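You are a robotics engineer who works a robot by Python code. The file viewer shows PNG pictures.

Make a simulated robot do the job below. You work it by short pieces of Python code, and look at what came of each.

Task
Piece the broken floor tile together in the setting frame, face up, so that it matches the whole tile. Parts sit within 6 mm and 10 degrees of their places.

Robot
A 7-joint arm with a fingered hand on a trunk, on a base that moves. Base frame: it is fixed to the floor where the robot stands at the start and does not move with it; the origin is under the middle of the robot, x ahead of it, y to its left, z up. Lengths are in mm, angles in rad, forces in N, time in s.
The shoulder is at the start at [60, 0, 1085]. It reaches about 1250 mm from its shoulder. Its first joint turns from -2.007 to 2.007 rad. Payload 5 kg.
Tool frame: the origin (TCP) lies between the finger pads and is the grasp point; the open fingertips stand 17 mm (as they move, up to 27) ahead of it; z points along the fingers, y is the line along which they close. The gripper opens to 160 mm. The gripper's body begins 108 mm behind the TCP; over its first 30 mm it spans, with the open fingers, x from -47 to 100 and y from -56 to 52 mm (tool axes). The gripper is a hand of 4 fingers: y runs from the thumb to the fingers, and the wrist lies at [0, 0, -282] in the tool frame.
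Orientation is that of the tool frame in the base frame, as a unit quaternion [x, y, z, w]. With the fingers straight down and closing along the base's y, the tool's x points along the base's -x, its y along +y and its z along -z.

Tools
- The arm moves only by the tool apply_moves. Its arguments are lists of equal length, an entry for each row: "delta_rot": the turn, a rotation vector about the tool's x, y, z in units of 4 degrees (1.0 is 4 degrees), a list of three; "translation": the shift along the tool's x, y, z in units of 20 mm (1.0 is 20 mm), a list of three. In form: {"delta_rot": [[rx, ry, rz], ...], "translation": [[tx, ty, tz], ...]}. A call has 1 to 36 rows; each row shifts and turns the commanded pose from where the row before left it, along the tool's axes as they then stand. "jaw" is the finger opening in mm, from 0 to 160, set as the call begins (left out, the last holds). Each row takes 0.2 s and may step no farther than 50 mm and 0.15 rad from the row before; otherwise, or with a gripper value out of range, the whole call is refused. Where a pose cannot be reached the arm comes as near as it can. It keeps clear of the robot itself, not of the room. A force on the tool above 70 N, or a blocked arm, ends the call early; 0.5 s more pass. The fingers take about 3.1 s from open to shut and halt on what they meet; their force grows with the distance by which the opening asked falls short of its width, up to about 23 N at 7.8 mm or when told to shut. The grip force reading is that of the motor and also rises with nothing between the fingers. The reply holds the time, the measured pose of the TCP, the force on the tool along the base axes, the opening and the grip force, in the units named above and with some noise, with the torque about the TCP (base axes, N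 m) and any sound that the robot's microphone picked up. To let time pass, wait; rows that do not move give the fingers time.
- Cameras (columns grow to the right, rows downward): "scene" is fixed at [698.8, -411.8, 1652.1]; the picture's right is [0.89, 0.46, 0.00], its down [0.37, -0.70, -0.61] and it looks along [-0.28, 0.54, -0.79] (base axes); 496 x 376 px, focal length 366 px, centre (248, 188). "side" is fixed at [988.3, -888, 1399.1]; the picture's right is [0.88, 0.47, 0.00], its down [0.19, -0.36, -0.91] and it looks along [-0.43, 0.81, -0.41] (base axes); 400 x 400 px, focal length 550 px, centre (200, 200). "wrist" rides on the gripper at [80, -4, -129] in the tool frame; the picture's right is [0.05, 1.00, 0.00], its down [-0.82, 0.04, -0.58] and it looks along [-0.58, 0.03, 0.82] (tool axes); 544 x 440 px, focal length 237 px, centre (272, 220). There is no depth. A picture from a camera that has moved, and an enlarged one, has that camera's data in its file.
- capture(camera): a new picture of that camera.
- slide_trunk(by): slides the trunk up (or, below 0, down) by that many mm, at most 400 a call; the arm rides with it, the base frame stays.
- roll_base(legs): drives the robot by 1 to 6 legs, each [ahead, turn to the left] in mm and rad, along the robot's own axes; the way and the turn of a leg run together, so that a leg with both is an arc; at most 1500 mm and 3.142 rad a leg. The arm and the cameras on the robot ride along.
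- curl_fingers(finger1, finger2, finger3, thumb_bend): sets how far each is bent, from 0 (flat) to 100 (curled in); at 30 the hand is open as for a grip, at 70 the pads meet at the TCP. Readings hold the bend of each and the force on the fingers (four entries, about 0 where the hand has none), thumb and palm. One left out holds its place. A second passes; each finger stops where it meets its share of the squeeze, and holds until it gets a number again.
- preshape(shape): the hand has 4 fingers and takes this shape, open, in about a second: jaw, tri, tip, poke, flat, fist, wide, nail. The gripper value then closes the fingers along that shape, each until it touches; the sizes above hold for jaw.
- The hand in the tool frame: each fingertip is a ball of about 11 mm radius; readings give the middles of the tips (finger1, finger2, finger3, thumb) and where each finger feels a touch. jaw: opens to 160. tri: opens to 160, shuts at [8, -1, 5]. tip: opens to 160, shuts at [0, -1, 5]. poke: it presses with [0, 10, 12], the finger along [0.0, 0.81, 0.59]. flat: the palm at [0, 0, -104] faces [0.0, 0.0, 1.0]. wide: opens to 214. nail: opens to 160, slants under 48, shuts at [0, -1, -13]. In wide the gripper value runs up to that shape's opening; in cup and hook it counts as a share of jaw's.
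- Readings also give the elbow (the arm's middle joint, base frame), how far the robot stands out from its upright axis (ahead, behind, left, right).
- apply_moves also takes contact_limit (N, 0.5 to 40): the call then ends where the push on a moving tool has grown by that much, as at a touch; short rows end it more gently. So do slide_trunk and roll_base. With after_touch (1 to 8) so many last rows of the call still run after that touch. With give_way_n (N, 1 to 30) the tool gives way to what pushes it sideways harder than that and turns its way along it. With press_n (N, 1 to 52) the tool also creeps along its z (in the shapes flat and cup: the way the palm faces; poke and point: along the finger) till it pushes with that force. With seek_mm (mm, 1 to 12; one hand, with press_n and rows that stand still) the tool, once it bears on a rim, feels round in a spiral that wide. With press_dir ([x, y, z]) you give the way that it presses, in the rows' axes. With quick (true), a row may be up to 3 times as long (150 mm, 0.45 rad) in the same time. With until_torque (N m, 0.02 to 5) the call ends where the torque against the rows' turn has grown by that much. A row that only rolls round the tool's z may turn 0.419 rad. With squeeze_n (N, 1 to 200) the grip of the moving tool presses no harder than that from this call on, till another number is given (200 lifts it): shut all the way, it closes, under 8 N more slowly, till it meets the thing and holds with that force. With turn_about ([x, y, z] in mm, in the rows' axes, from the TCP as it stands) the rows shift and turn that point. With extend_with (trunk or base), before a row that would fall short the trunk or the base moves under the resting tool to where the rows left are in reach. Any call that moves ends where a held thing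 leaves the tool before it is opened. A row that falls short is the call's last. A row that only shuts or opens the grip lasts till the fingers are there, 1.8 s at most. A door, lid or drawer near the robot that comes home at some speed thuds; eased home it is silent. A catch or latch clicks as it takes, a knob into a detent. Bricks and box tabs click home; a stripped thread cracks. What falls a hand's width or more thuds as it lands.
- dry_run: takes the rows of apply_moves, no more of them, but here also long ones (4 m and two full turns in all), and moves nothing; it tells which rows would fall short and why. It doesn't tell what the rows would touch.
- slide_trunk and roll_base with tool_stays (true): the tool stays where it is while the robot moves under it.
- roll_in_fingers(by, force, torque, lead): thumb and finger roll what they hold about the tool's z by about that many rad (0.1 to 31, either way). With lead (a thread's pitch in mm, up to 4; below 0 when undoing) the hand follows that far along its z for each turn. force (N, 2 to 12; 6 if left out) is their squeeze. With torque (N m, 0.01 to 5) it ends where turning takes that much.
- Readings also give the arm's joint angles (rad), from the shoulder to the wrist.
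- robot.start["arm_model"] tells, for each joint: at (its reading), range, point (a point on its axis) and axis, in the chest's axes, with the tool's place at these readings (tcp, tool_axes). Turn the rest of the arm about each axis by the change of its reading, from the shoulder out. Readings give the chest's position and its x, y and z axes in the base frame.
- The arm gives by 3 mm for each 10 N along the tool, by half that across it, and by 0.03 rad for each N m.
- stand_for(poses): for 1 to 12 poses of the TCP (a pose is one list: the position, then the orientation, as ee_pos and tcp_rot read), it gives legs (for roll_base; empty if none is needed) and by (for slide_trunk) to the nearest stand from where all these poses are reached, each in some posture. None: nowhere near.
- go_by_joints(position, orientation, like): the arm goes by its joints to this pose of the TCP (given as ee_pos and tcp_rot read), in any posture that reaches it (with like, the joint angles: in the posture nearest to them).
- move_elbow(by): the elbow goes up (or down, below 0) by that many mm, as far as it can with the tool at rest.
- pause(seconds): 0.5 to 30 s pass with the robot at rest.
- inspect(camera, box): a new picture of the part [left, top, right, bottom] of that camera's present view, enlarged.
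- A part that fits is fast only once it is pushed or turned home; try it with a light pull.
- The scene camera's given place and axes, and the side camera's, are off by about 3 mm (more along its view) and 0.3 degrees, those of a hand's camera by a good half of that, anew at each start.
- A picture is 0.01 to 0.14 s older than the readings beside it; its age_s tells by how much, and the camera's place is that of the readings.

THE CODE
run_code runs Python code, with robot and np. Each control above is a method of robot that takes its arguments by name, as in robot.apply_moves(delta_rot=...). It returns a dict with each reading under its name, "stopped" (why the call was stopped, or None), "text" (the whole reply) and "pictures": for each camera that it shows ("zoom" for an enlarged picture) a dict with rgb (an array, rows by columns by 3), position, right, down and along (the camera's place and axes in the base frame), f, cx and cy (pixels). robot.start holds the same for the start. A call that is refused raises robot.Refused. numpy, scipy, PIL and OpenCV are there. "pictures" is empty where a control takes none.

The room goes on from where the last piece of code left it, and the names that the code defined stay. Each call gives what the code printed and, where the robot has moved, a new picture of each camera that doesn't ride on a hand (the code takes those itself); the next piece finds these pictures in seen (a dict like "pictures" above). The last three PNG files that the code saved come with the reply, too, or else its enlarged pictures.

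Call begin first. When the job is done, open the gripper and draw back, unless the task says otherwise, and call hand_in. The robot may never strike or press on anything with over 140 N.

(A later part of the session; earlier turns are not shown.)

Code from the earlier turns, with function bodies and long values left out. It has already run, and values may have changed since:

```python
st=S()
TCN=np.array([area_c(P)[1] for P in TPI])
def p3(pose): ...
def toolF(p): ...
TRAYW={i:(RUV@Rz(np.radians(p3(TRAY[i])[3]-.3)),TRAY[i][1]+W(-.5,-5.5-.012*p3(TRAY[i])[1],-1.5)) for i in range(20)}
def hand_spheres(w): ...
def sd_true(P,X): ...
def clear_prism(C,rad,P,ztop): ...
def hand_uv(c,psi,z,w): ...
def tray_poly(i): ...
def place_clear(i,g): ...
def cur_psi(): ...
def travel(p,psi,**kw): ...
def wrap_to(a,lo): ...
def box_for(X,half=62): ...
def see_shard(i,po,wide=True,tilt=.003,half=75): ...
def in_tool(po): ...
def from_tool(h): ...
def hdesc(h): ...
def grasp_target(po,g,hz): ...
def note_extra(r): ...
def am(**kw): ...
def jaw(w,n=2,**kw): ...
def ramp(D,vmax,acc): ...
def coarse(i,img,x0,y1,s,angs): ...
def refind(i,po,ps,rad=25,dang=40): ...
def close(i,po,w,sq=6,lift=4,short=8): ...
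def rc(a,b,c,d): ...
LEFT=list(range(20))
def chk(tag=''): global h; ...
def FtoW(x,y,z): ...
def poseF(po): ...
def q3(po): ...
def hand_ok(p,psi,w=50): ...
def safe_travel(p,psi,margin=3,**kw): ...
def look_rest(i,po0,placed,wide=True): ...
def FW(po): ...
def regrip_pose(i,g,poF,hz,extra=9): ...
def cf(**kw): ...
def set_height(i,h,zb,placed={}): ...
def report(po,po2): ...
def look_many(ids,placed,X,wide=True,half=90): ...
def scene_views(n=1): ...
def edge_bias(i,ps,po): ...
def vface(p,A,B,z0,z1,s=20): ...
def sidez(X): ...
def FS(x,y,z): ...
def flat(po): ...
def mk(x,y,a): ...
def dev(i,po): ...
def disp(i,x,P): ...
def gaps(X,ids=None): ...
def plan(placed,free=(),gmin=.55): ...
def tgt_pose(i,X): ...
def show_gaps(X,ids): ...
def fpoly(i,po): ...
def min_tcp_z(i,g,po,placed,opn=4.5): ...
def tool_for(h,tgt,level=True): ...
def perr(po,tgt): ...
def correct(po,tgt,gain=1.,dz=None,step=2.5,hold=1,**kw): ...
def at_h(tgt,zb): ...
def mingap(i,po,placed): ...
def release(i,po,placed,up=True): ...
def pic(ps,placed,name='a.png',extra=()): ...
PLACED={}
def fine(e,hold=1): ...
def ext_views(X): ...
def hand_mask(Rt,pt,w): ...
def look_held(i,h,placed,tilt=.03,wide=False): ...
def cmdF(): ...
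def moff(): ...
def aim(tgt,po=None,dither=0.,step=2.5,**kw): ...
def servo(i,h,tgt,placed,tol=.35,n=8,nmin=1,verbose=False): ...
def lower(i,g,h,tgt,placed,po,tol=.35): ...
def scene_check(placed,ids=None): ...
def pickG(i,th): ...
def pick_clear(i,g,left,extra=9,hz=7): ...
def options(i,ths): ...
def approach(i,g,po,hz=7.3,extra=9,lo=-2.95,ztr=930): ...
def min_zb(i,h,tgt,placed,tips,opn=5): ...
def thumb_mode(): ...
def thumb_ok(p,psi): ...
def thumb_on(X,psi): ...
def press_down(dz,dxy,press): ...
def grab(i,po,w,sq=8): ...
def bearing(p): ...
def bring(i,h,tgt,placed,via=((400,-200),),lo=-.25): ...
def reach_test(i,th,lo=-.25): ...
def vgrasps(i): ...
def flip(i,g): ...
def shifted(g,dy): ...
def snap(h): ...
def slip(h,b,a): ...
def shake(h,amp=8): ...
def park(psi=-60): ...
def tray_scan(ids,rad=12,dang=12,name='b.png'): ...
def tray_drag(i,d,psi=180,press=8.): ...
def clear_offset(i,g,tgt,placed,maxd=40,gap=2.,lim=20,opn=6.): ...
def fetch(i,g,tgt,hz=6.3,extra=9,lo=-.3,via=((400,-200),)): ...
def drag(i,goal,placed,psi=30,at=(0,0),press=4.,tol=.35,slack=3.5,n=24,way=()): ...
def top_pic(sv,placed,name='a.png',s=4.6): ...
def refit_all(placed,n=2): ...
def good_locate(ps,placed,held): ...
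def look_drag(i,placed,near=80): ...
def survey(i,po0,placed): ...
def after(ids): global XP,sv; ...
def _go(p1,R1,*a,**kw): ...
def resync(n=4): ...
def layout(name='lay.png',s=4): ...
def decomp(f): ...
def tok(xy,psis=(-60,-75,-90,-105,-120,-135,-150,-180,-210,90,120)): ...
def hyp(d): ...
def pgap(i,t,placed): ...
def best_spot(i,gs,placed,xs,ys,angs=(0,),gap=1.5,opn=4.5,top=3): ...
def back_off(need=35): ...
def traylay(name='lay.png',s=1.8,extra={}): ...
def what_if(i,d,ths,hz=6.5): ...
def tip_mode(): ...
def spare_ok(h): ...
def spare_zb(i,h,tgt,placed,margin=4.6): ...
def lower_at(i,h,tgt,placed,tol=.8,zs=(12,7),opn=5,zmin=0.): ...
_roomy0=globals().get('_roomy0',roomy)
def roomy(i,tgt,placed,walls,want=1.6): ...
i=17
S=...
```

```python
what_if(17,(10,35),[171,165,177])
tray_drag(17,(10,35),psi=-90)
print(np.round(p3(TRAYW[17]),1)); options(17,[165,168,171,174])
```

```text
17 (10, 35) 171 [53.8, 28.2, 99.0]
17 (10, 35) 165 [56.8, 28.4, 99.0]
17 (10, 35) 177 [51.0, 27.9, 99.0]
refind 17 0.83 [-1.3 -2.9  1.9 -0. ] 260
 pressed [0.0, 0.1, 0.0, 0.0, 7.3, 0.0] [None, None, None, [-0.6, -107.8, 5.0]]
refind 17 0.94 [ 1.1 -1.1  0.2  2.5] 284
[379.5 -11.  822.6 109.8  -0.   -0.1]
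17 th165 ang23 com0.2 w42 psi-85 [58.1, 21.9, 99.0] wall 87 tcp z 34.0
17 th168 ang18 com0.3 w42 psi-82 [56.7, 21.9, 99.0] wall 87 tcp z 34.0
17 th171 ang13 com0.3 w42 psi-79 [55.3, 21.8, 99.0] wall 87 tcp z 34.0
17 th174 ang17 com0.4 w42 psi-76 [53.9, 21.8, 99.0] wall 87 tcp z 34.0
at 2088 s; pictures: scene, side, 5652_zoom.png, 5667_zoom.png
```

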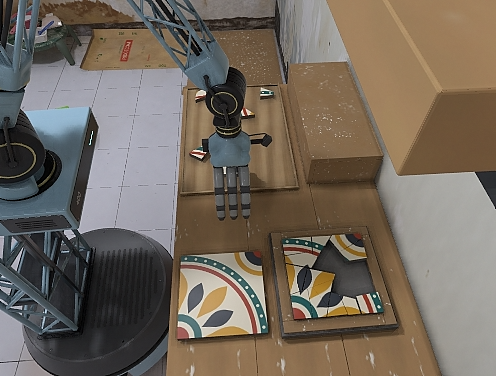

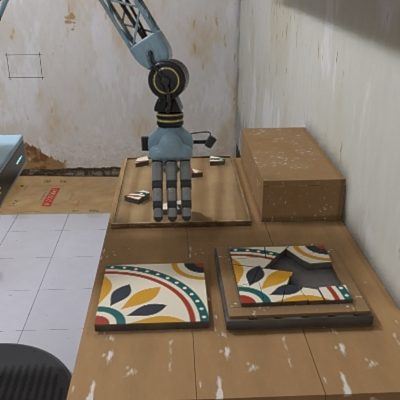

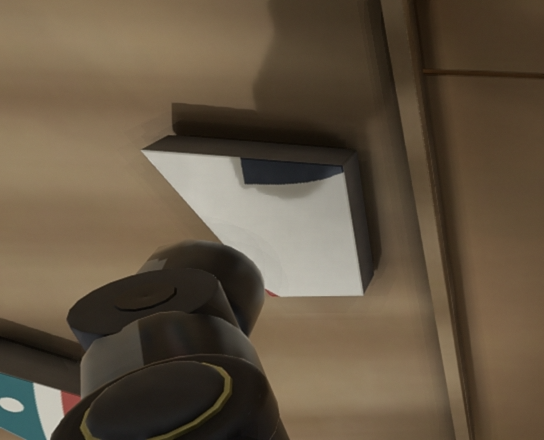

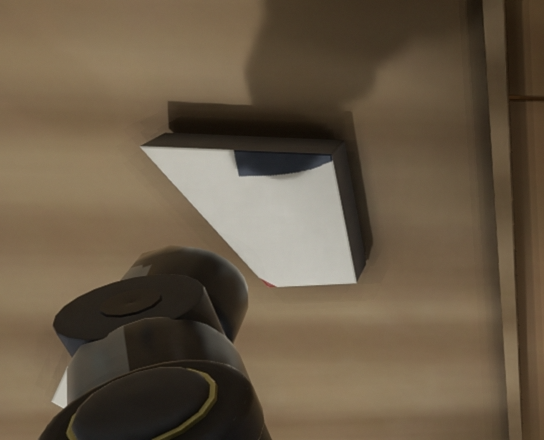

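```python
tip_mode()
i=17; g=pickG(17,171)
tgt=mk(TCN[17][0]+32,TCN[17][1]+24,np.radians(-2.5))
print(min_tcp_z(i,g,tgt,PLACED,5),pgap(i,tgt,PLACED))
po,h,ps=fetch(i,g,tgt,hz=6.6,extra=9)
print(dev(i,po),min_zb(i,h,tgt,PLACED,st.r['fingertips']),spare_zb(i,h,tgt,PLACED))
```

```text
24.379783119787287 5.534207145552945
refind 17 0.83 [-0.4 -1.   0.7  0.1] 276
ready 17 at [ 3.15 -1.68  7.01] tilt(x,y) [0.1  0.08] yaw -81.27 286 err [-0.27  0.51 -0.41] [0.0, 0.1, 0.1, 0.1, 0.1, 0.1]
 held at [ 3.28 -0.02  7.16] tilt(x,y) [0.25 0.74] yaw -81.47 [0.0, 3.4, 0.1, 0.0, 4.2, 0.0] [8.0, 60.0, 0.0, 62.0] 61.9
 lifted at [3.28 0.12 7.41] tilt(x,y) [0.03 1.38] yaw -81.50 248 [0.0, 3.7, 0.0, 0.1, 3.6, 0.0]
 slip in shake 0.03 [0.0, 3.7, 0.0, 0.0, 3.6, 0.0]
  zb 18.9 err [0.06 0.09] rot [ 0.03 -0.09  0.21] tries 2 gap -29.97 | at [3.48 0.14 7.75] tilt(x,y) [-0.69  1.96] yaw -81.43 n 248 ext [124, 159] dz -0.25 (32, 11, 1218)
[31.94247932 23.91080331 -0.04730644] 1.4175646315301333 4.446716618758963
at 2120 s; pictures: scene, side, 5726_zoom.png, 5727_zoom.png, 5728_zoom.png
```

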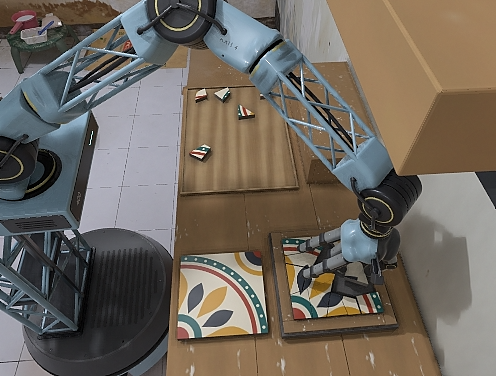

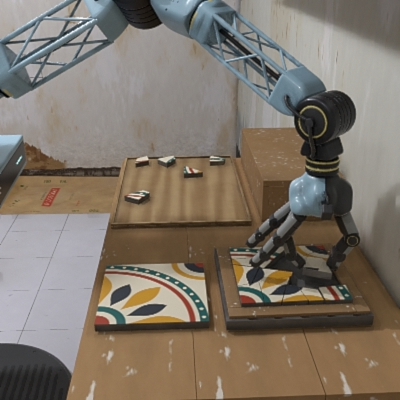

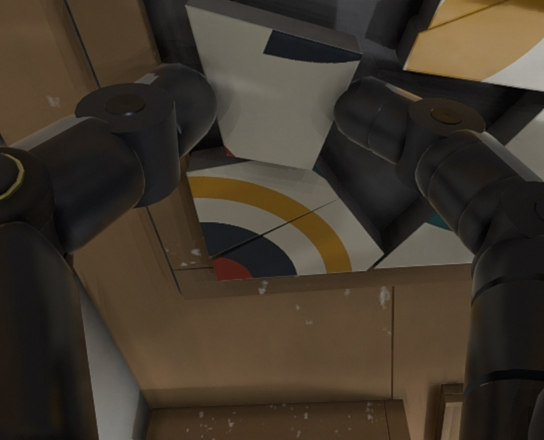

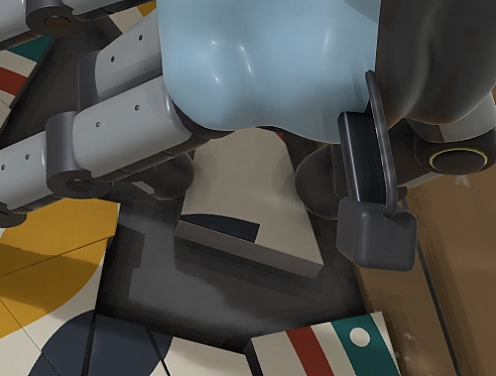

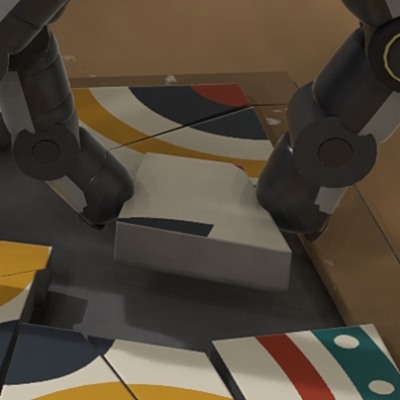

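```python
po,h,ps=lower_at(i,h,tgt,PLACED)
ps=release(i,po,PLACED)
d=dev(i,PLACED[i]); print(d,np.degrees(d[2]))
print([(y,*np.round(max((pgap(i,mk(TCN[i][0]+x,TCN[i][1]+y,d[2]),PLACED),x) for x in np.arange(-4,18,.5)),1).tolist()) for y in (16,12,8,6,5,4,3,2,0,-1)])
```

```text
release height 4.4
  zb 17.4 err [ 0.73 -0.04] rot [-0.11 -0.15  0.1 ] tries 2 gap -29.37 | at [3.41 0.17 7.95] tilt(x,y) [-0.82  2.05] yaw -81.34 n 248 ext [119, 168] dz -0.45 (34, 10, 1226)
  zb 12.5 err [-0.18 -0.08] rot [-0.04 -0.11  0.19] tries 0 gap -30.23 | at [3.42 0.14 7.8 ] tilt(x,y) [-0.75  1.98] yaw -81.44 n 251 ext [120, 180] dz -0.29 (31, 9, 1162)
  zb 6.5 err [ 0.28 -0.32] rot [ 0.04 -0.19  0.2 ] tries 0 gap -29.78 | at [3.45 0.15 7.68] tilt(x,y) [-0.68  2.06] yaw -81.45 n 250 ext [118, 193] dz -0.17 (32, 9, 1127)
  zb 3.9 err [ 0.06 -0.36] rot [-0.05 -0.07  0.15] tries 0 gap -30.03 | at [3.44 0.13 7.79] tilt(x,y) [-0.78  1.95] yaw -81.41 n 251 ext [117, 200] dz -0.3 (32, 8, 1089)
  rests: z 15.1 tilt [ 0.2 -0.2] moved [ 0.1  -0.72 -0.14] n 820 818 (71, 12, 1781)
17 dev [32.05 23.64] -2.79 | 14:23.1/24.6 11:22.3/23.0 19:36.9/34.5 7:37.3/35.8 5:-29.8/-30.0
[32.04857229 23.64023983 -0.04873099] -2.7920798745627917
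[(16, 9.2, 16.0), (12, 5.9, 10.5), (8, 2.6, 5.0), (6, 1.2, 2.5), (5, 1.2, 2.0), (4, 1.6, 2.0), (3, 1.6, 2.0), (2, 2.0, 1.5), (0, 1.6, 2.0), (-1, 1.0, 2.5)]
at 2129 s; pictures: scene, side, 5777_zoom.png, 5778_zoom.png, 5779_zoom.png
```

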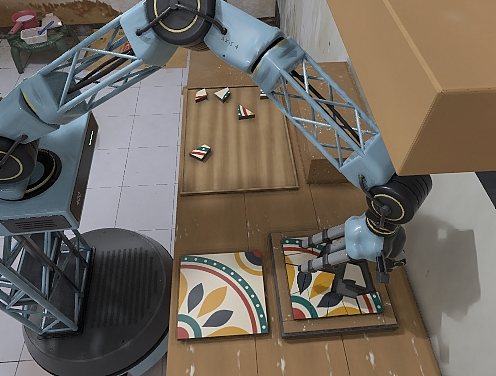

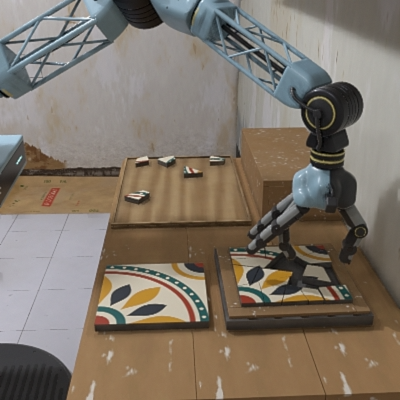

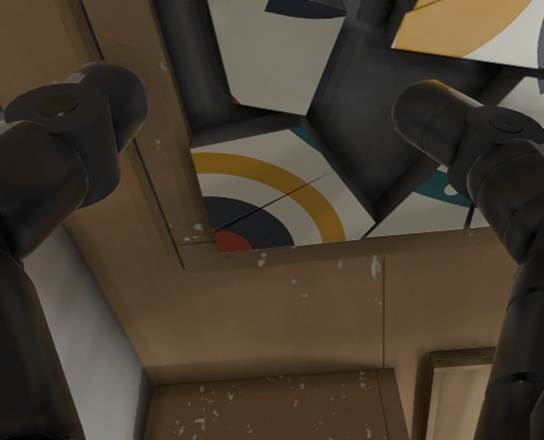

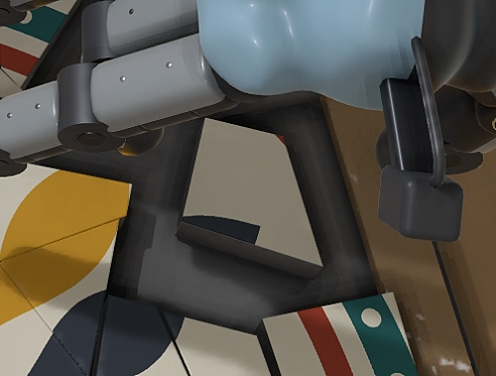

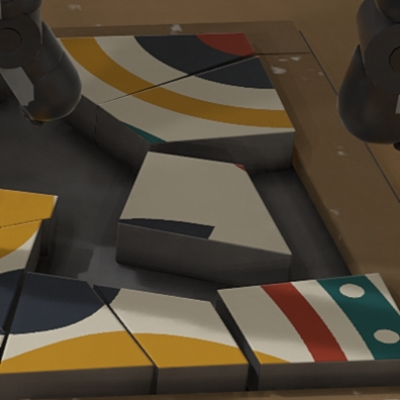

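```python
back_off()
ps=drag(17,TCN[17]+[2.8,7.],PLACED,psi=-175,way=[TCN[17]+[9,12]])
d=dev(i,PLACED[i]); print(d,np.degrees(d[2]))
print([(y,*np.round(max((pgap(i,mk(TCN[i][0]+x,TCN[i][1]+y,d[2]),PLACED),x) for x in np.arange(-4,18,.25)),1).tolist()) for y in (8,6,5,4,3,2,0,-1)])
```

```text
drag 17: steps 10 left [-0.02  0.04] lag [-1.  -2.3] F 2.8 n 633
  rests: z 15.1 tilt [-0.3 -0.2] moved [-0.03  0.02  0.06] n 619 625 (28, 12, 2209)
17 dev [2.79 6.97] -2.47 | 14:2.5/3.8 11:1.5/2.1 19:10.8/8.6 7:11.0/9.7 5:0.4/0.2
[ 2.78604862  6.97467622 -0.04306208] -2.467275689460725
[(8, 2.6, 5.0), (6, 1.2, 2.5), (5, 1.2, 2.0), (4, 1.4, 2.0), (3, 1.7, 1.8), (2, 1.9, 1.5), (0, 1.7, 1.8), (-1, 1.0, 2.2)]
at 2152 s; pictures: scene, side, 5880_zoom.png, 5881_zoom.png, 5882_zoom.png
```

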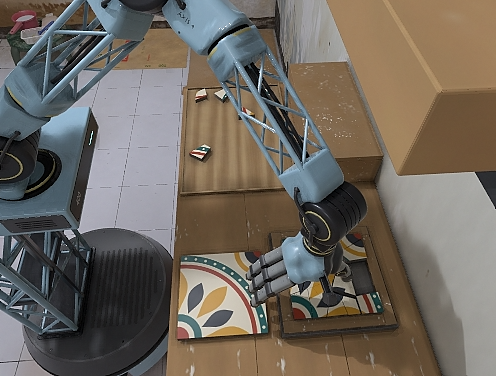

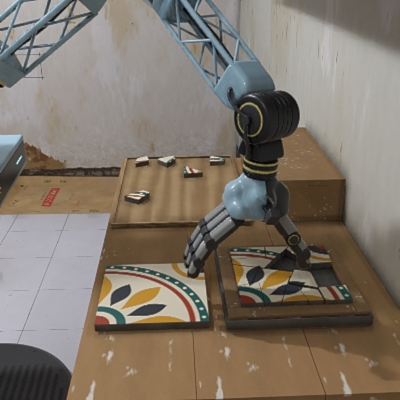

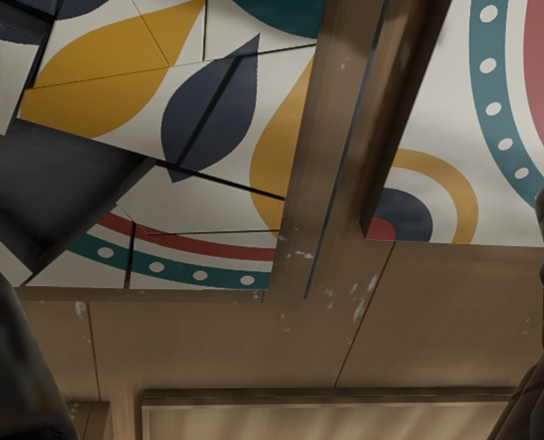

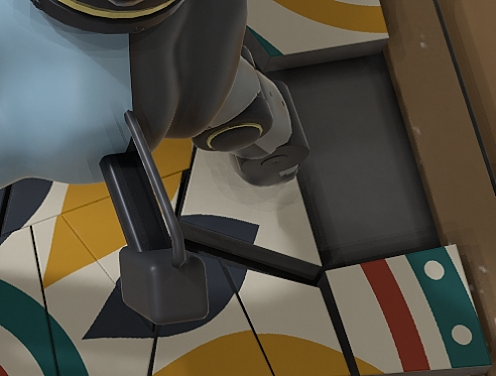

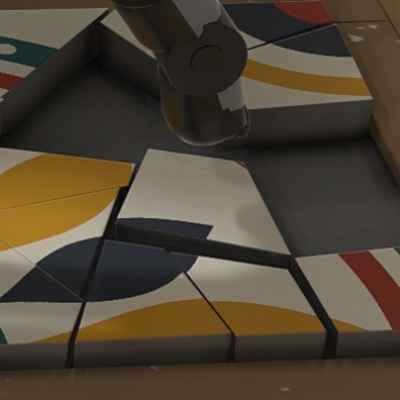

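```python
ps=drag(17,TCN[17]+[-1.4,-1.6],PLACED,psi=-175,way=[TCN[17]+[1.2,3.2]])
after([12,1,6])
for k in PLACED: print(k,np.round(dev(k,PLACED[k]),2))
```

```text
drag 17: steps 8 left [-0.05 -0.69] lag [-0.8 -5.6] F 5.0 n 567
  rests: z 15.1 tilt [-0.6  0. ] moved [ 0.02 -0.08  0.12] n 684 662 (26, 10, 2272)
17 dev [-1.33 -0.99] -2.19 | 14:1.8/2.9 11:0.6/1.2 19:1.8/-0.2 7:2.0/0.7 5:4.9/4.7
  refit 19 [ 0.05 -0.13 -0.57] 348 0.08
12 dev [-0.15 -0.48] 0.07 | -1:1.3/1.4 6:1.0/1.0 1:1.9/1.9 17:3.5/1.6 5:1.7/1.9
1 dev [0.2  0.18] 0.01 | -1:1.0/1.0 12:1.9/1.9 6:1.0/1.1 13:3.0/1.4
6 dev [ 0.98 -1.12] 0.12 | 11:2.5/2.4 12:1.0/1.0 17:1.0/2.2 1:1.0/1.1 13:1.0/1.5 0:2.5/2.5 3:3.4/3.5
9 [-1.42 -1.03 -0.  ]
4 [-1.13 -0.99 -0.  ]
2 [-1.14 -1.12  0.  ]
14 [-3.22 -1.77 -0.  ]
11 [-0.7  -2.05  0.  ]
15 [-1.03  0.63  0.01]
18 [-1.04  0.59  0.01]
10 [-3.12  1.13  0.  ]
8 [-1.89  0.92 -0.02]
16 [0.48 1.15 0.  ]
13 [-0.01  1.11 -0.03]
5 [ 1.08 -0.95 -0.  ]
7 [-1.64 -0.3   0.03]
19 [-1.49 -1.03  0.01]
17 [-1.32 -1.02 -0.04]
at 2182 s; pictures: scene, side, top.png
```

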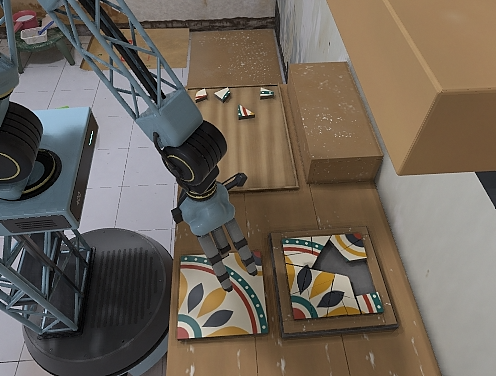

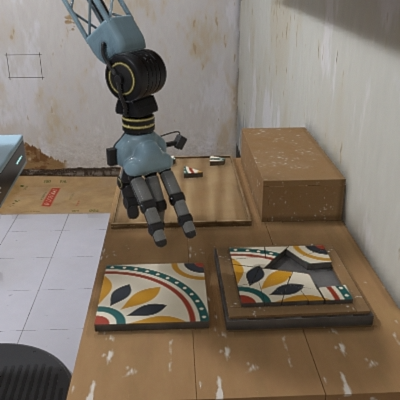

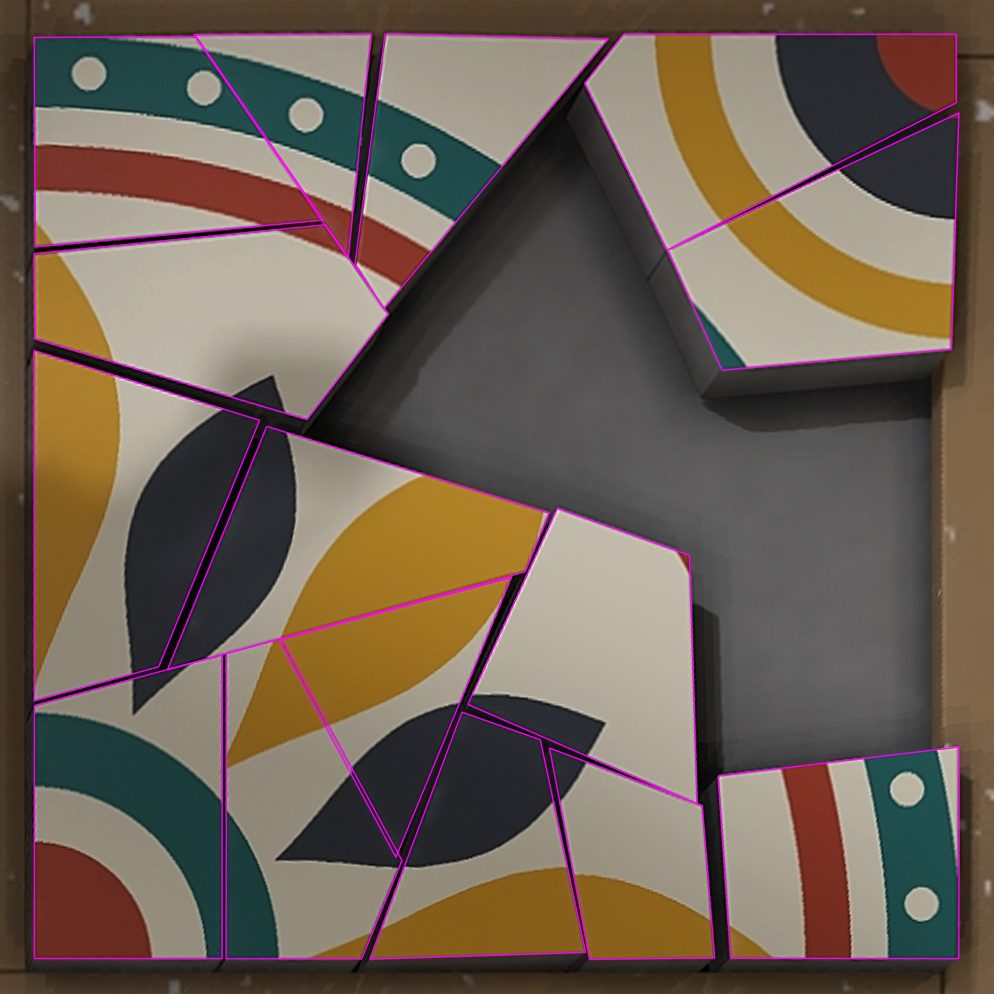

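```python
ps=drag(17,TCN[17]+[-1.8,-2.2],PLACED,psi=-120,at=(-17,-3))
after([12,1,6])
for k in (11,14,7,19,17): print(k,np.round(dev(k,PLACED[k]),3))
i=12
S=best_spot(12,[pickG(12,t) for t in (81,84,87,261,264,267)],PLACED,np.arange(-6,1,1),range(18,32,1),gap=1.8,opn=4.5,top=14)
print(S)
options(12,[84,264])
```

```text
drag 17: steps 4 left [ 0.12 -0.62] lag [-1.  -3.2] F 4.0 n 238
  rests: z 15.1 tilt [0.2 0.3] moved [ 0.05  0.14 -0.11] n 410 427 (0, 7, 1471)
17 dev [-1.87 -1.44] -1.21 | 14:1.8/2.4 11:0.1/0.5 19:1.0/-0.1 7:1.0/0.1 5:4.9/4.8
  refit 19 [-0.04 -0.06 -0.65] 289 0.07
12 dev [-0.18 -0.57] 0.07 | -1:1.4/1.4 6:1.0/1.0 1:1.9/1.9 17:3.7/2.5 5:1.7/1.8
1 dev [0.18 0.09] 0.01 | -1:1.0/1.0 12:1.9/1.9 6:1.0/1.1 13:3.1/1.5
6 dev [ 0.99 -1.21] 0.09 | 11:2.4/2.4 12:1.0/1.0 17:2.0/2.7 1:1.0/1.1 13:1.0/1.5 0:2.5/2.5 3:3.5/3.5
11 [-0.694 -2.041  0.002]
14 [-3.208 -1.777 -0.003]
7 [-1.676 -0.368  0.029]
19 [-1.525 -1.091 -0.001]
17 [-1.941 -1.608 -0.022]
[(24.8, -2.4, np.int64(-2), 22, 0, 261, 18), (25.0, -2.2, np.int64(-1), 22, 0, 261, 18), (25.6, -2.2, np.int64(-1), 27, 0, 81, 19), (25.7, -2.7, np.int64(-2), 27, 0, 81, 19), (25.8, -2.6, np.int64(-2), 26, 0, 81, 19), (26.0, -2.6, np.int64(-2), 26, 0, 84, 14), (26.0, -2.2, np.int64(-1), 22, 0, 264, 13), (26.0, -2.2, np.int64(-1), 26, 0, 81, 19), (26.1, -2.4, np.int64(-2), 22, 0, 264, 13), (26.2, -2.6, np.int64(-2), 26, 0, 87, 15), (26.2, -2.2, np.int64(-1), 26, 0, 84, 14), (26.3, -2.2, np.int64(-1), 26, 0, 87, 15), (26.4, -2.2, np.int64(-1), 23, 0, 261, 18), (26.5, -2.4, np.int64(-2), 23, 0, 261, 18)]
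12 th84 ang14 com0.5 w36 psi136 [99.0, 17.6, 99.0] wall 74 tcp z 34.3
12 th264 ang13 com0.6 w36 psi-44 [99.0, 15.2, 99.0] wall 20 tcp z 34.0
at 2214 s; pictures: scene, side, top.png
```

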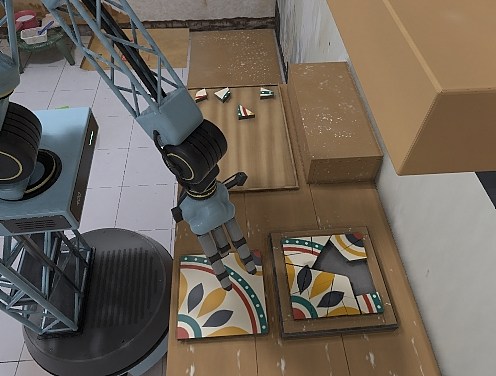

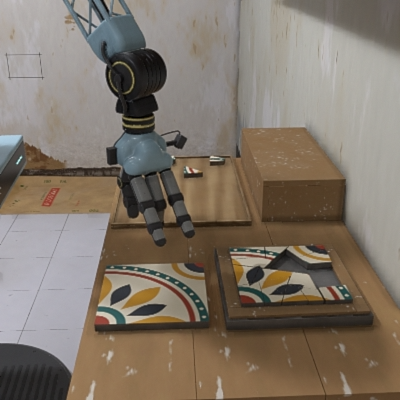

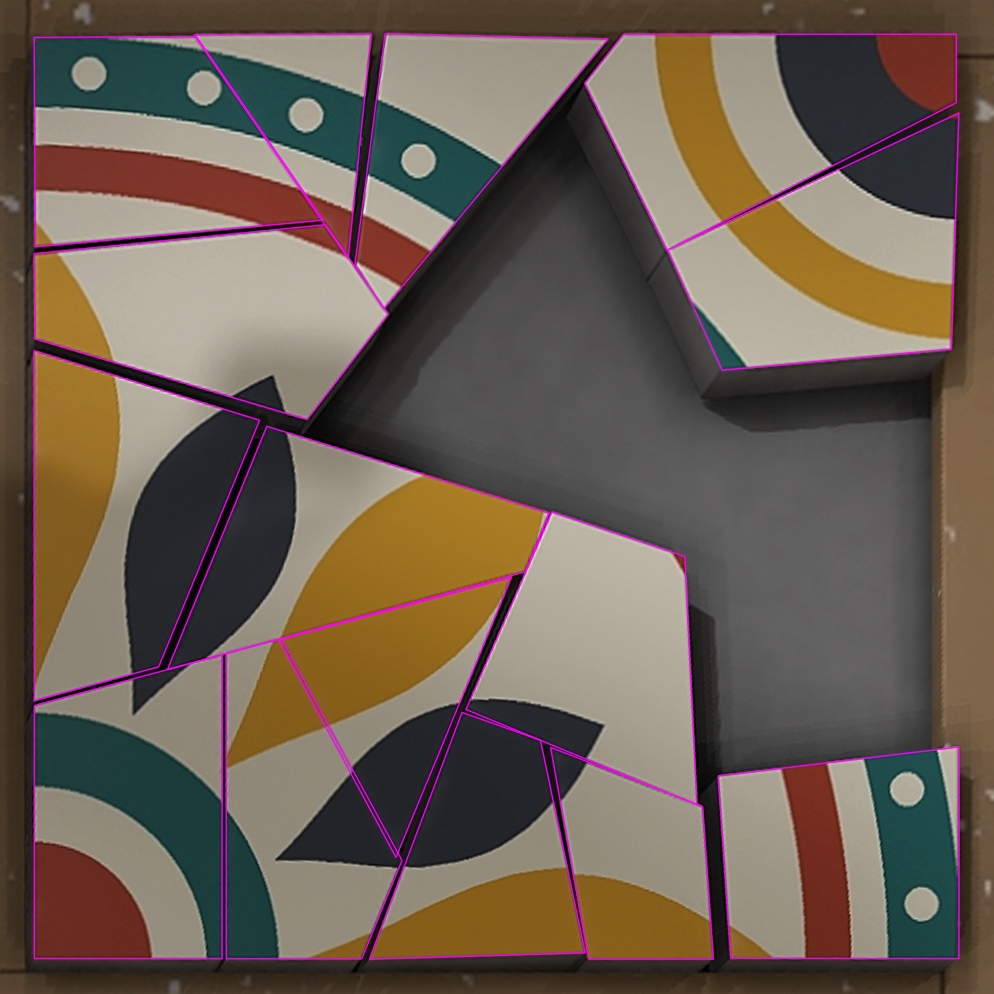

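```python
i=12; g=pickG(12,84)
tgt=mk(TCN[12][0]-1.9,TCN[12][1]+26,0)
print(min_tcp_z(i,g,tgt,PLACED,4.5),pgap(i,tgt,PLACED),pick_clear(i,g,LEFT,hz=6.8))
po,h,ps=fetch(i,g,tgt,hz=6.8,extra=9)
print(dev(i,po),min_zb(i,h,tgt,PLACED,st.r['fingertips']),spare_zb(i,h,tgt,PLACED))
for dy in (22,23,24,25,26,27,28): print(dy,round(min_zb(i,h,mk(TCN[12][0]-1.9,TCN[12][1]+dy,0),PLACED,st.r['fingertips']),1))
```

```text
26.020777913088647 2.742882262306847 [99.0, 17.5, 99.0]
refind 12 0.76 [-0.1  2.1  4.6  0.1] 436
ready 12 at [3.16 1.09 6.56] tilt(x,y) [-0.12  0.02] yaw 6.05 433 err [-0.38 -0.08  0.25] [0.1, 0.0, 0.0, 0.0, 0.0, 0.1]
 held at [3.36 3.22 6.17] tilt(x,y) [ 0.03 -0.58] yaw 6.05 [0.0, 4.7, 0.0, 0.0, 4.7, 0.1] [0.0, 61.0, 2.0, 63.0] 63.5
 lifted at [3.34 3.25 6.22] tilt(x,y) [-0.51 -0.65] yaw 6.05 357 [0.1, 4.8, 0.0, 0.0, 4.7, 0.0]
 slip in shake 0.01 [0.1, 4.6, 0.1, 0.0, 4.6, 0.1]
  zb 19.3 err [ 0.23 -0.33] rot [-0.13 -0.13 -0.07] tries 2 gap 2.51 | at [3.64 3.31 5.87] tilt(x,y) [-0.5 -1.1] yaw 5.94 n 400 ext [279, 199] dz 0.5 (1, 4, 986)
[-2.13193127 26.32946789  0.00117276] 8.078921327712754 0
22 12.0
23 9.8
24 9.5
25 8.9
26 8.1
27 6.8
28 6.5
at 2244 s; pictures: scene, side, 6129_zoom.png, 6130_zoom.png, 6131_zoom.png
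```

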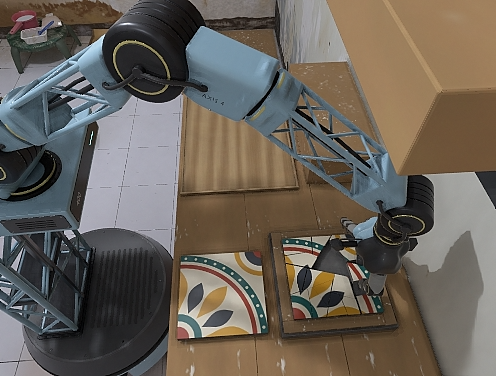

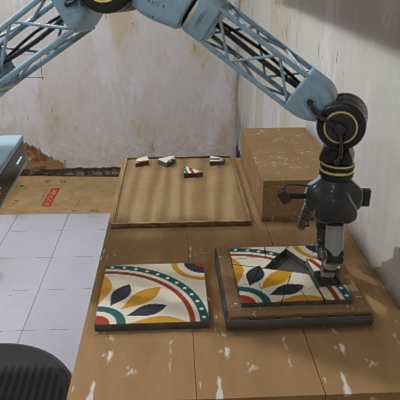

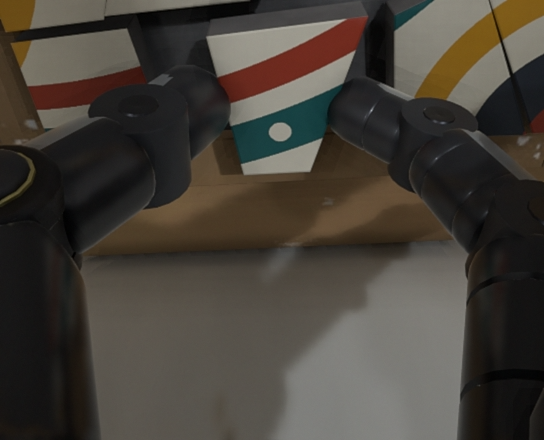

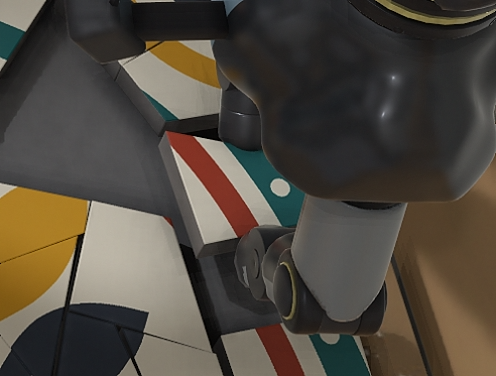

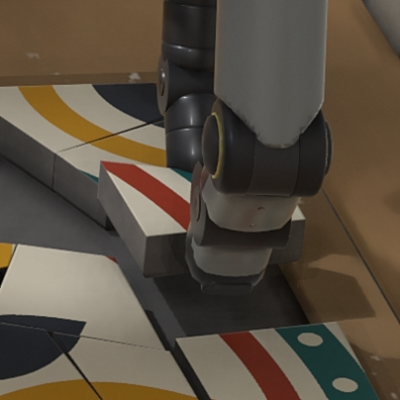

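```python
tgt=mk(TCN[12][0]-2.1,TCN[12][1]+27.6,0)
print(pgap(i,tgt,PLACED),[round(min_zb(i,h,mk(TCN[12][0]-2.1,TCN[12][1]+dy,0),PLACED,st.r['fingertips'],4),1) for dy in (27,27.6,28,29)])
po,h,ps=lower_at(i,h,tgt,PLACED,tol=.5,zs=(12,),opn=4)
print(st.r['finger forces'])
ps=release(i,po,PLACED)
d=dev(i,PLACED[i]); print(d,np.degrees(d[2]))
```

```text
2.656888555385143 [np.float64(2.9), np.float64(3.8), np.float64(4.8), np.float64(6.7)]
  release height 3.8
  zb 17.5 err [-0.29 -0.04] rot [-0.11 -0.11 -0.08] tries 1 gap 2.92 | at [3.63 3.32 5.94] tilt(x,y) [-0.6  -1.14] yaw 5.93 n 400 ext [276, 201] dz 0.39 (0, 4, 957)
  zb 11.6 err [0.32 0.1 ] rot [-0.18 -0.17 -0.06] tries 2 gap 2.31 | at [3.66 3.35 5.86] tilt(x,y) [-0.52 -1.07] yaw 5.91 n 400 ext [276, 204] dz 0.45 (0, 3, 935)
  zb 3.9 err [0.05 0.4 ] rot [ 0.15  0.09 -0.15] tries 4 gap 2.51 | at [3.54 3.3  6.1 ] tilt(x,y) [-0.7  -0.87] yaw 5.99 n 399 ext [275, 201] dz 0.18 (2, 4, 884)
[0.1, 4.7, 0.0, 0.0, 4.6, 0.0]
  still touching [0.1, 2.3, 0.0, 0.0, 0.1, 0.0] [None, [2.6, 44.4, 10.7], None, None]
  rests: z 15.0 tilt [0.3 0. ] moved [-0.51 -0.53 -0.6 ] n 1121 1105 (45, 8, 1095)
12 dev [-2.66 26.67] -0.45 | -1:4.0/3.8 17:2.9/2.3 5:29.2/28.9
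[-2.66000718 26.66821029 -0.00783258] -0.4487738150993519
at 2254 s; pictures: scene, side, 6208_zoom.png, 6209_zoom.png, 6210_zoom.png
```

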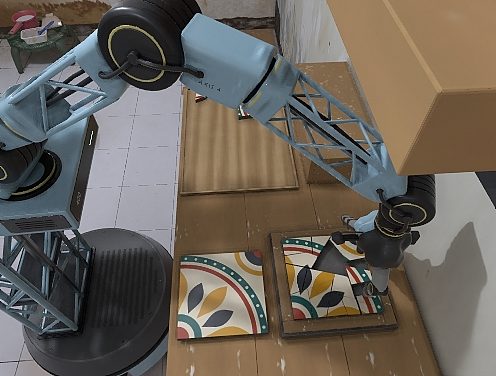

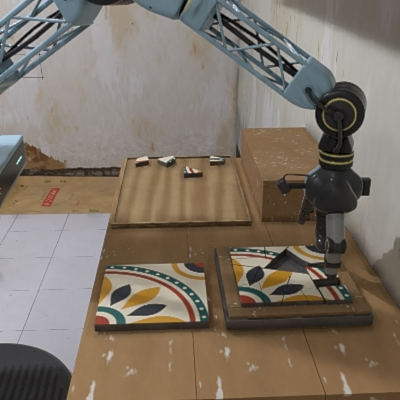

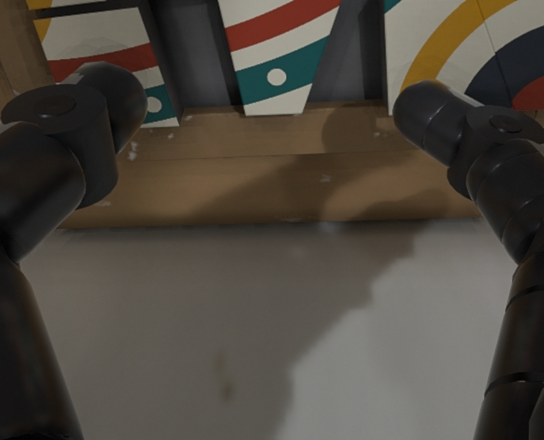

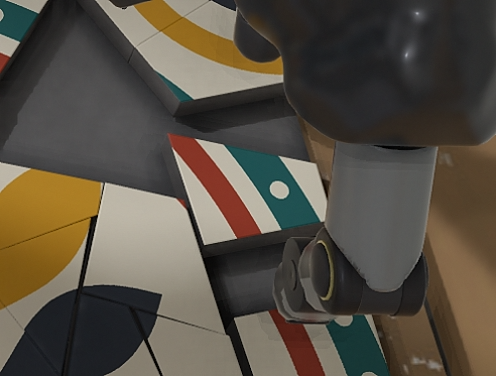

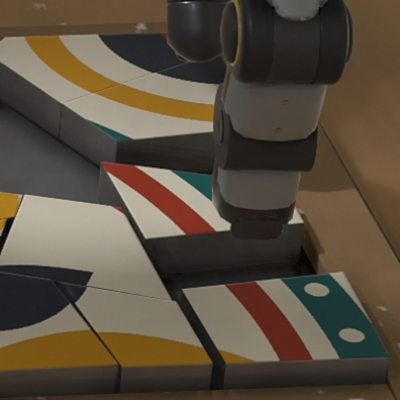

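```python
print(tok(PLACED[12][1][:2]))
back_off()
ps=drag(12,TCN[12]+[-0.2,-2.2],PLACED,psi=115,way=[TCN[12]+[-0.6,6]])
after([1,6])
for k in PLACED: print(k,np.round(dev(k,PLACED[k]),2))
options(1,[189,192,195])
```

```text
{-60: -18, -75: 0, -90: 25, -105: 56, -120: 90, -135: 113, -150: 111, -180: 110, -210: 111, 90: 66, 120: 83}
  drag 12: steps 9 left [-0.14  0.16] lag [-0.7 -2. ] F 3.6 n 701
  rests: z 15.1 tilt [0.2 0.2] moved [ 0.04  0.05 -0.03] n 994 973 (19, 11, 1390)
12 dev [-0.02 -2.31] -0.35 | -1:1.3/1.2 17:3.6/2.8 5:0.1/-0.1
  refit 13 [0.32 1.17 2.23] 482 0.11
1 dev [0.08 0.04] 0.01 | -1:1.1/1.1 12:3.5/3.6 6:1.0/1.1 13:3.2/3.5
6 dev [ 0.89 -1.27] 0.08 | 11:2.3/2.3 12:2.3/2.5 17:1.9/2.6 1:1.0/1.1 13:2.3/2.3 0:2.5/2.5 3:3.4/3.4
9 [-1.43 -1.05  0.  ]
4 [-1.12 -1.   -0.  ]
2 [-1.14 -1.13  0.  ]
14 [-3.19 -1.8  -0.  ]
11 [-0.69 -2.04  0.  ]
15 [-1.03  0.62  0.01]
18 [-1.04  0.59  0.01]
10 [-3.12  1.13  0.  ]
8 [-1.89  0.91 -0.02]
16 [0.45 1.12 0.  ]
13 [0.32 2.27 0.01]
5 [ 1.07 -1.1   0.  ]
7 [-1.68 -0.37  0.03]
19 [-1.53 -1.09 -0.  ]
17 [-1.92 -1.62 -0.02]
12 [ 0.01 -2.33 -0.01]
1 th189 ang19 com0.4 w38 psi-50 [27.1, 1.6, 99.0] wall 31 tcp z 25.3
1 th192 ang14 com0.3 w38 psi-47 [27.9, 2.5, 99.0] wall 32 tcp z 26.2
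1 th195 ang17 com0.3 w38 psi-44 [26.6, 3.5, 99.0] wall 32 tcp z 28.0
at 2293 s; pictures: scene, side, top.png
```

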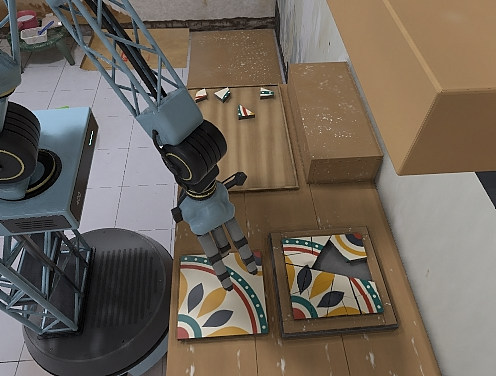

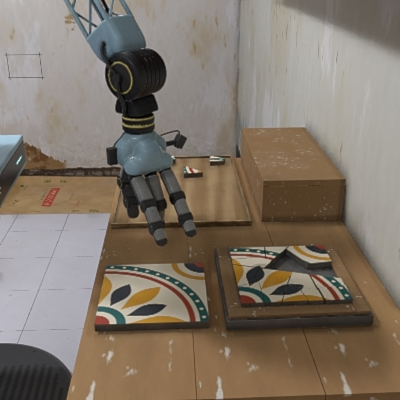

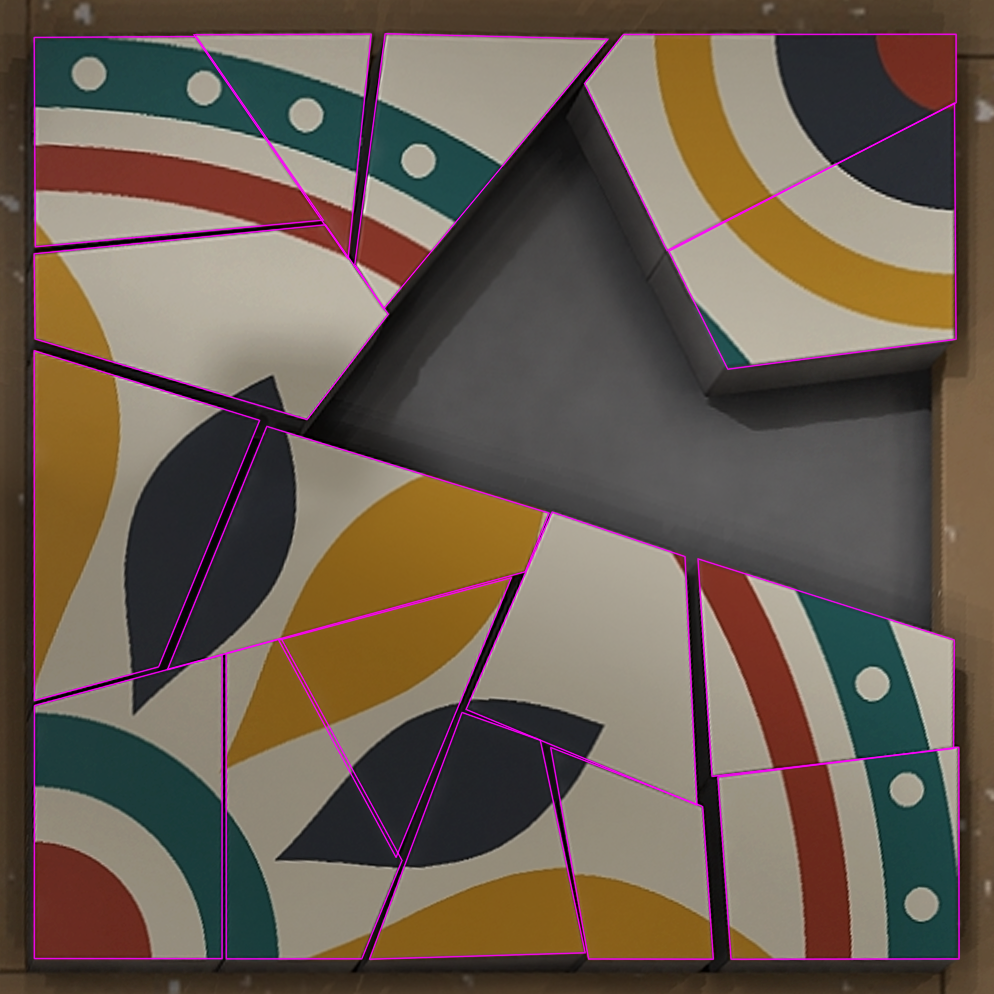

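```python
i=1; g=pickG(1,192)
for dx,dy in((-2,.5),(-3,.8),(-4,1),(-5,1)):
    t=mk(TCN[1][0]+dx,TCN[1][1]+dy,0); print(dx,dy,round(min_tcp_z(i,g,t,PLACED,4.5),1),round(pgap(i,t,PLACED),1))
tgt=mk(TCN[1][0]-2,TCN[1][1]+.4,0)
print(pick_clear(i,g,LEFT,extra=8,hz=7))
_rm=roomy
def roomy(i,tgt,placed,walls,want=1.6): return tgt
po,h,ps=fetch(i,g,tgt,hz=7.,extra=8)
print(dev(i,po),min_zb(i,h,tgt,PLACED,st.r['fingertips'],4),spare_zb(i,h,tgt,PLACED))
```

```text
-2 0.5 26.5 2.5
-3 0.8 26.5 2.1
-4 1 26.6 1.7
-5 1 26.9 1.6
[28.4, 2.8, 99.0]
refind 1 0.9 [ 1.4 -2.9  1.   0. ] 304
ready 1 at [-2.6  -0.51  6.77] tilt(x,y) [0.12 0.19] yaw -102.06 321 err [-0.47  0.55  0.23] [0.1, 0.0, 0.0, 0.0, 0.0, 0.0]
 held at [-2.86  4.2   5.7 ] tilt(x,y) [-0.32 -1.81] yaw -102.05 [0.0, 4.9, 0.1, 0.0, 5.0, 0.0] [0.0, 60.0, 5.0, 63.0] 63.0
 lifted at [-2.88  4.23  5.76] tilt(x,y) [ 0.35 -1.96] yaw -102.06 281 [0.0, 4.8, 0.0, 0.1, 4.9, 0.1]
 slip in shake 0.01 [0.0, 4.9, 0.1, 0.0, 4.9, 0.0]
  zb 19.4 err [-0.25  0.65] rot [0.14 0.15 0.25] tries 4 gap 2.65 | at [-2.81  4.24  5.35] tilt(x,y) [ 0.48 -2.13] yaw -102.25 n 248 ext [91, 159] dz 0.68 (29, 11, 1477)
[-1.74921009 -0.25279981 -0.00430425] 7.361898976888602 0
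at 2325 s; pictures: scene, side, 6394_zoom.png, 6395_zoom.png, 6396_zoom.png
```

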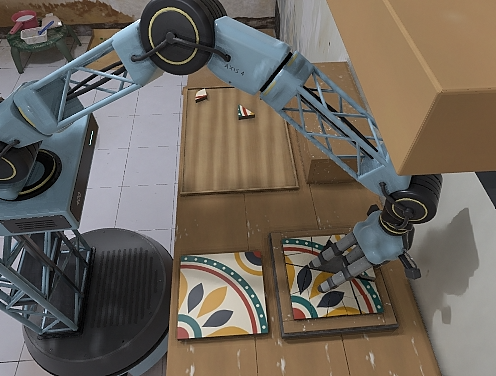

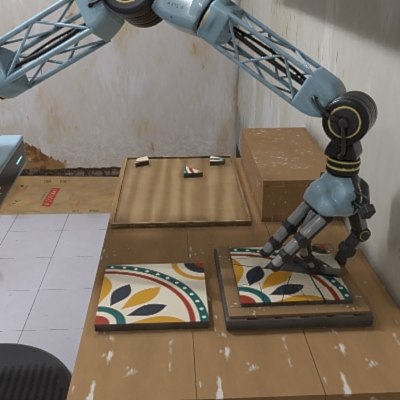

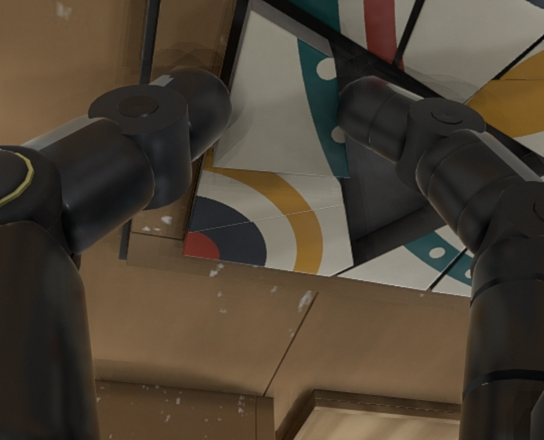

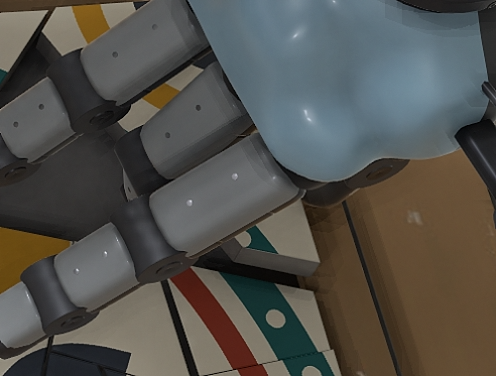

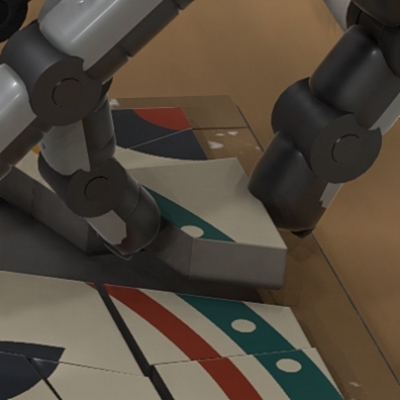

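```python
tgt=mk(TCN[1][0]-2.2,TCN[1][1]+.6,0)
po,h,ps=lower_at(i,h,tgt,PLACED,tol=.5,zs=(12,),opn=4)
print(st.r['finger forces'])
ps=release(i,po,PLACED)
d=dev(i,PLACED[i]); print(d,np.degrees(d[2]))
```

```text
release height 7.4
  zb 17.5 err [-0.15  0.16] rot [-0.34 -0.07  0.02] tries 7 gap 2.53 | at [-2.85  4.24  5.41] tilt(x,y) [ 0.48 -2.11] yaw -102.26 n 250 ext [82, 153] dz 0.59 (32, 10, 1459)
  zb 12.3 err [0.35 0.28] rot [-0.43 -0.24  0.01] tries 0 gap 2.60 | at [-2.85  4.25  5.38] tilt(x,y) [ 0.36 -1.98] yaw -102.24 n 266 ext [84, 176] dz 0.58 (27, 9, 1384)
  zb 7.4 err [-0.02  0.16] rot [-0.37 -0.01 -0.01] tries 0 gap 2.53 | at [-2.86  4.25  5.38] tilt(x,y) [ 0.46 -2.18] yaw -102.22 n 264 ext [83, 180] dz 0.58 (22, 9, 1308)
[0.0, 4.7, 0.0, 0.1, 4.9, 0.0]
  rests: z 14.9 tilt [0.2 0.1] moved [ 0.    0.88 -0.43] n 727 726 (53, 12, 2068)
1 dev [-2.18  1.32] -0.42 | -1:3.6/3.2 12:4.0/4.0 13:1.5/2.1
[-2.17523136  1.32120778 -0.00725275] -0.4155517575586138
at 2335 s; pictures: scene, side, 6473_zoom.png, 6474_zoom.png, 6475_zoom.png
```

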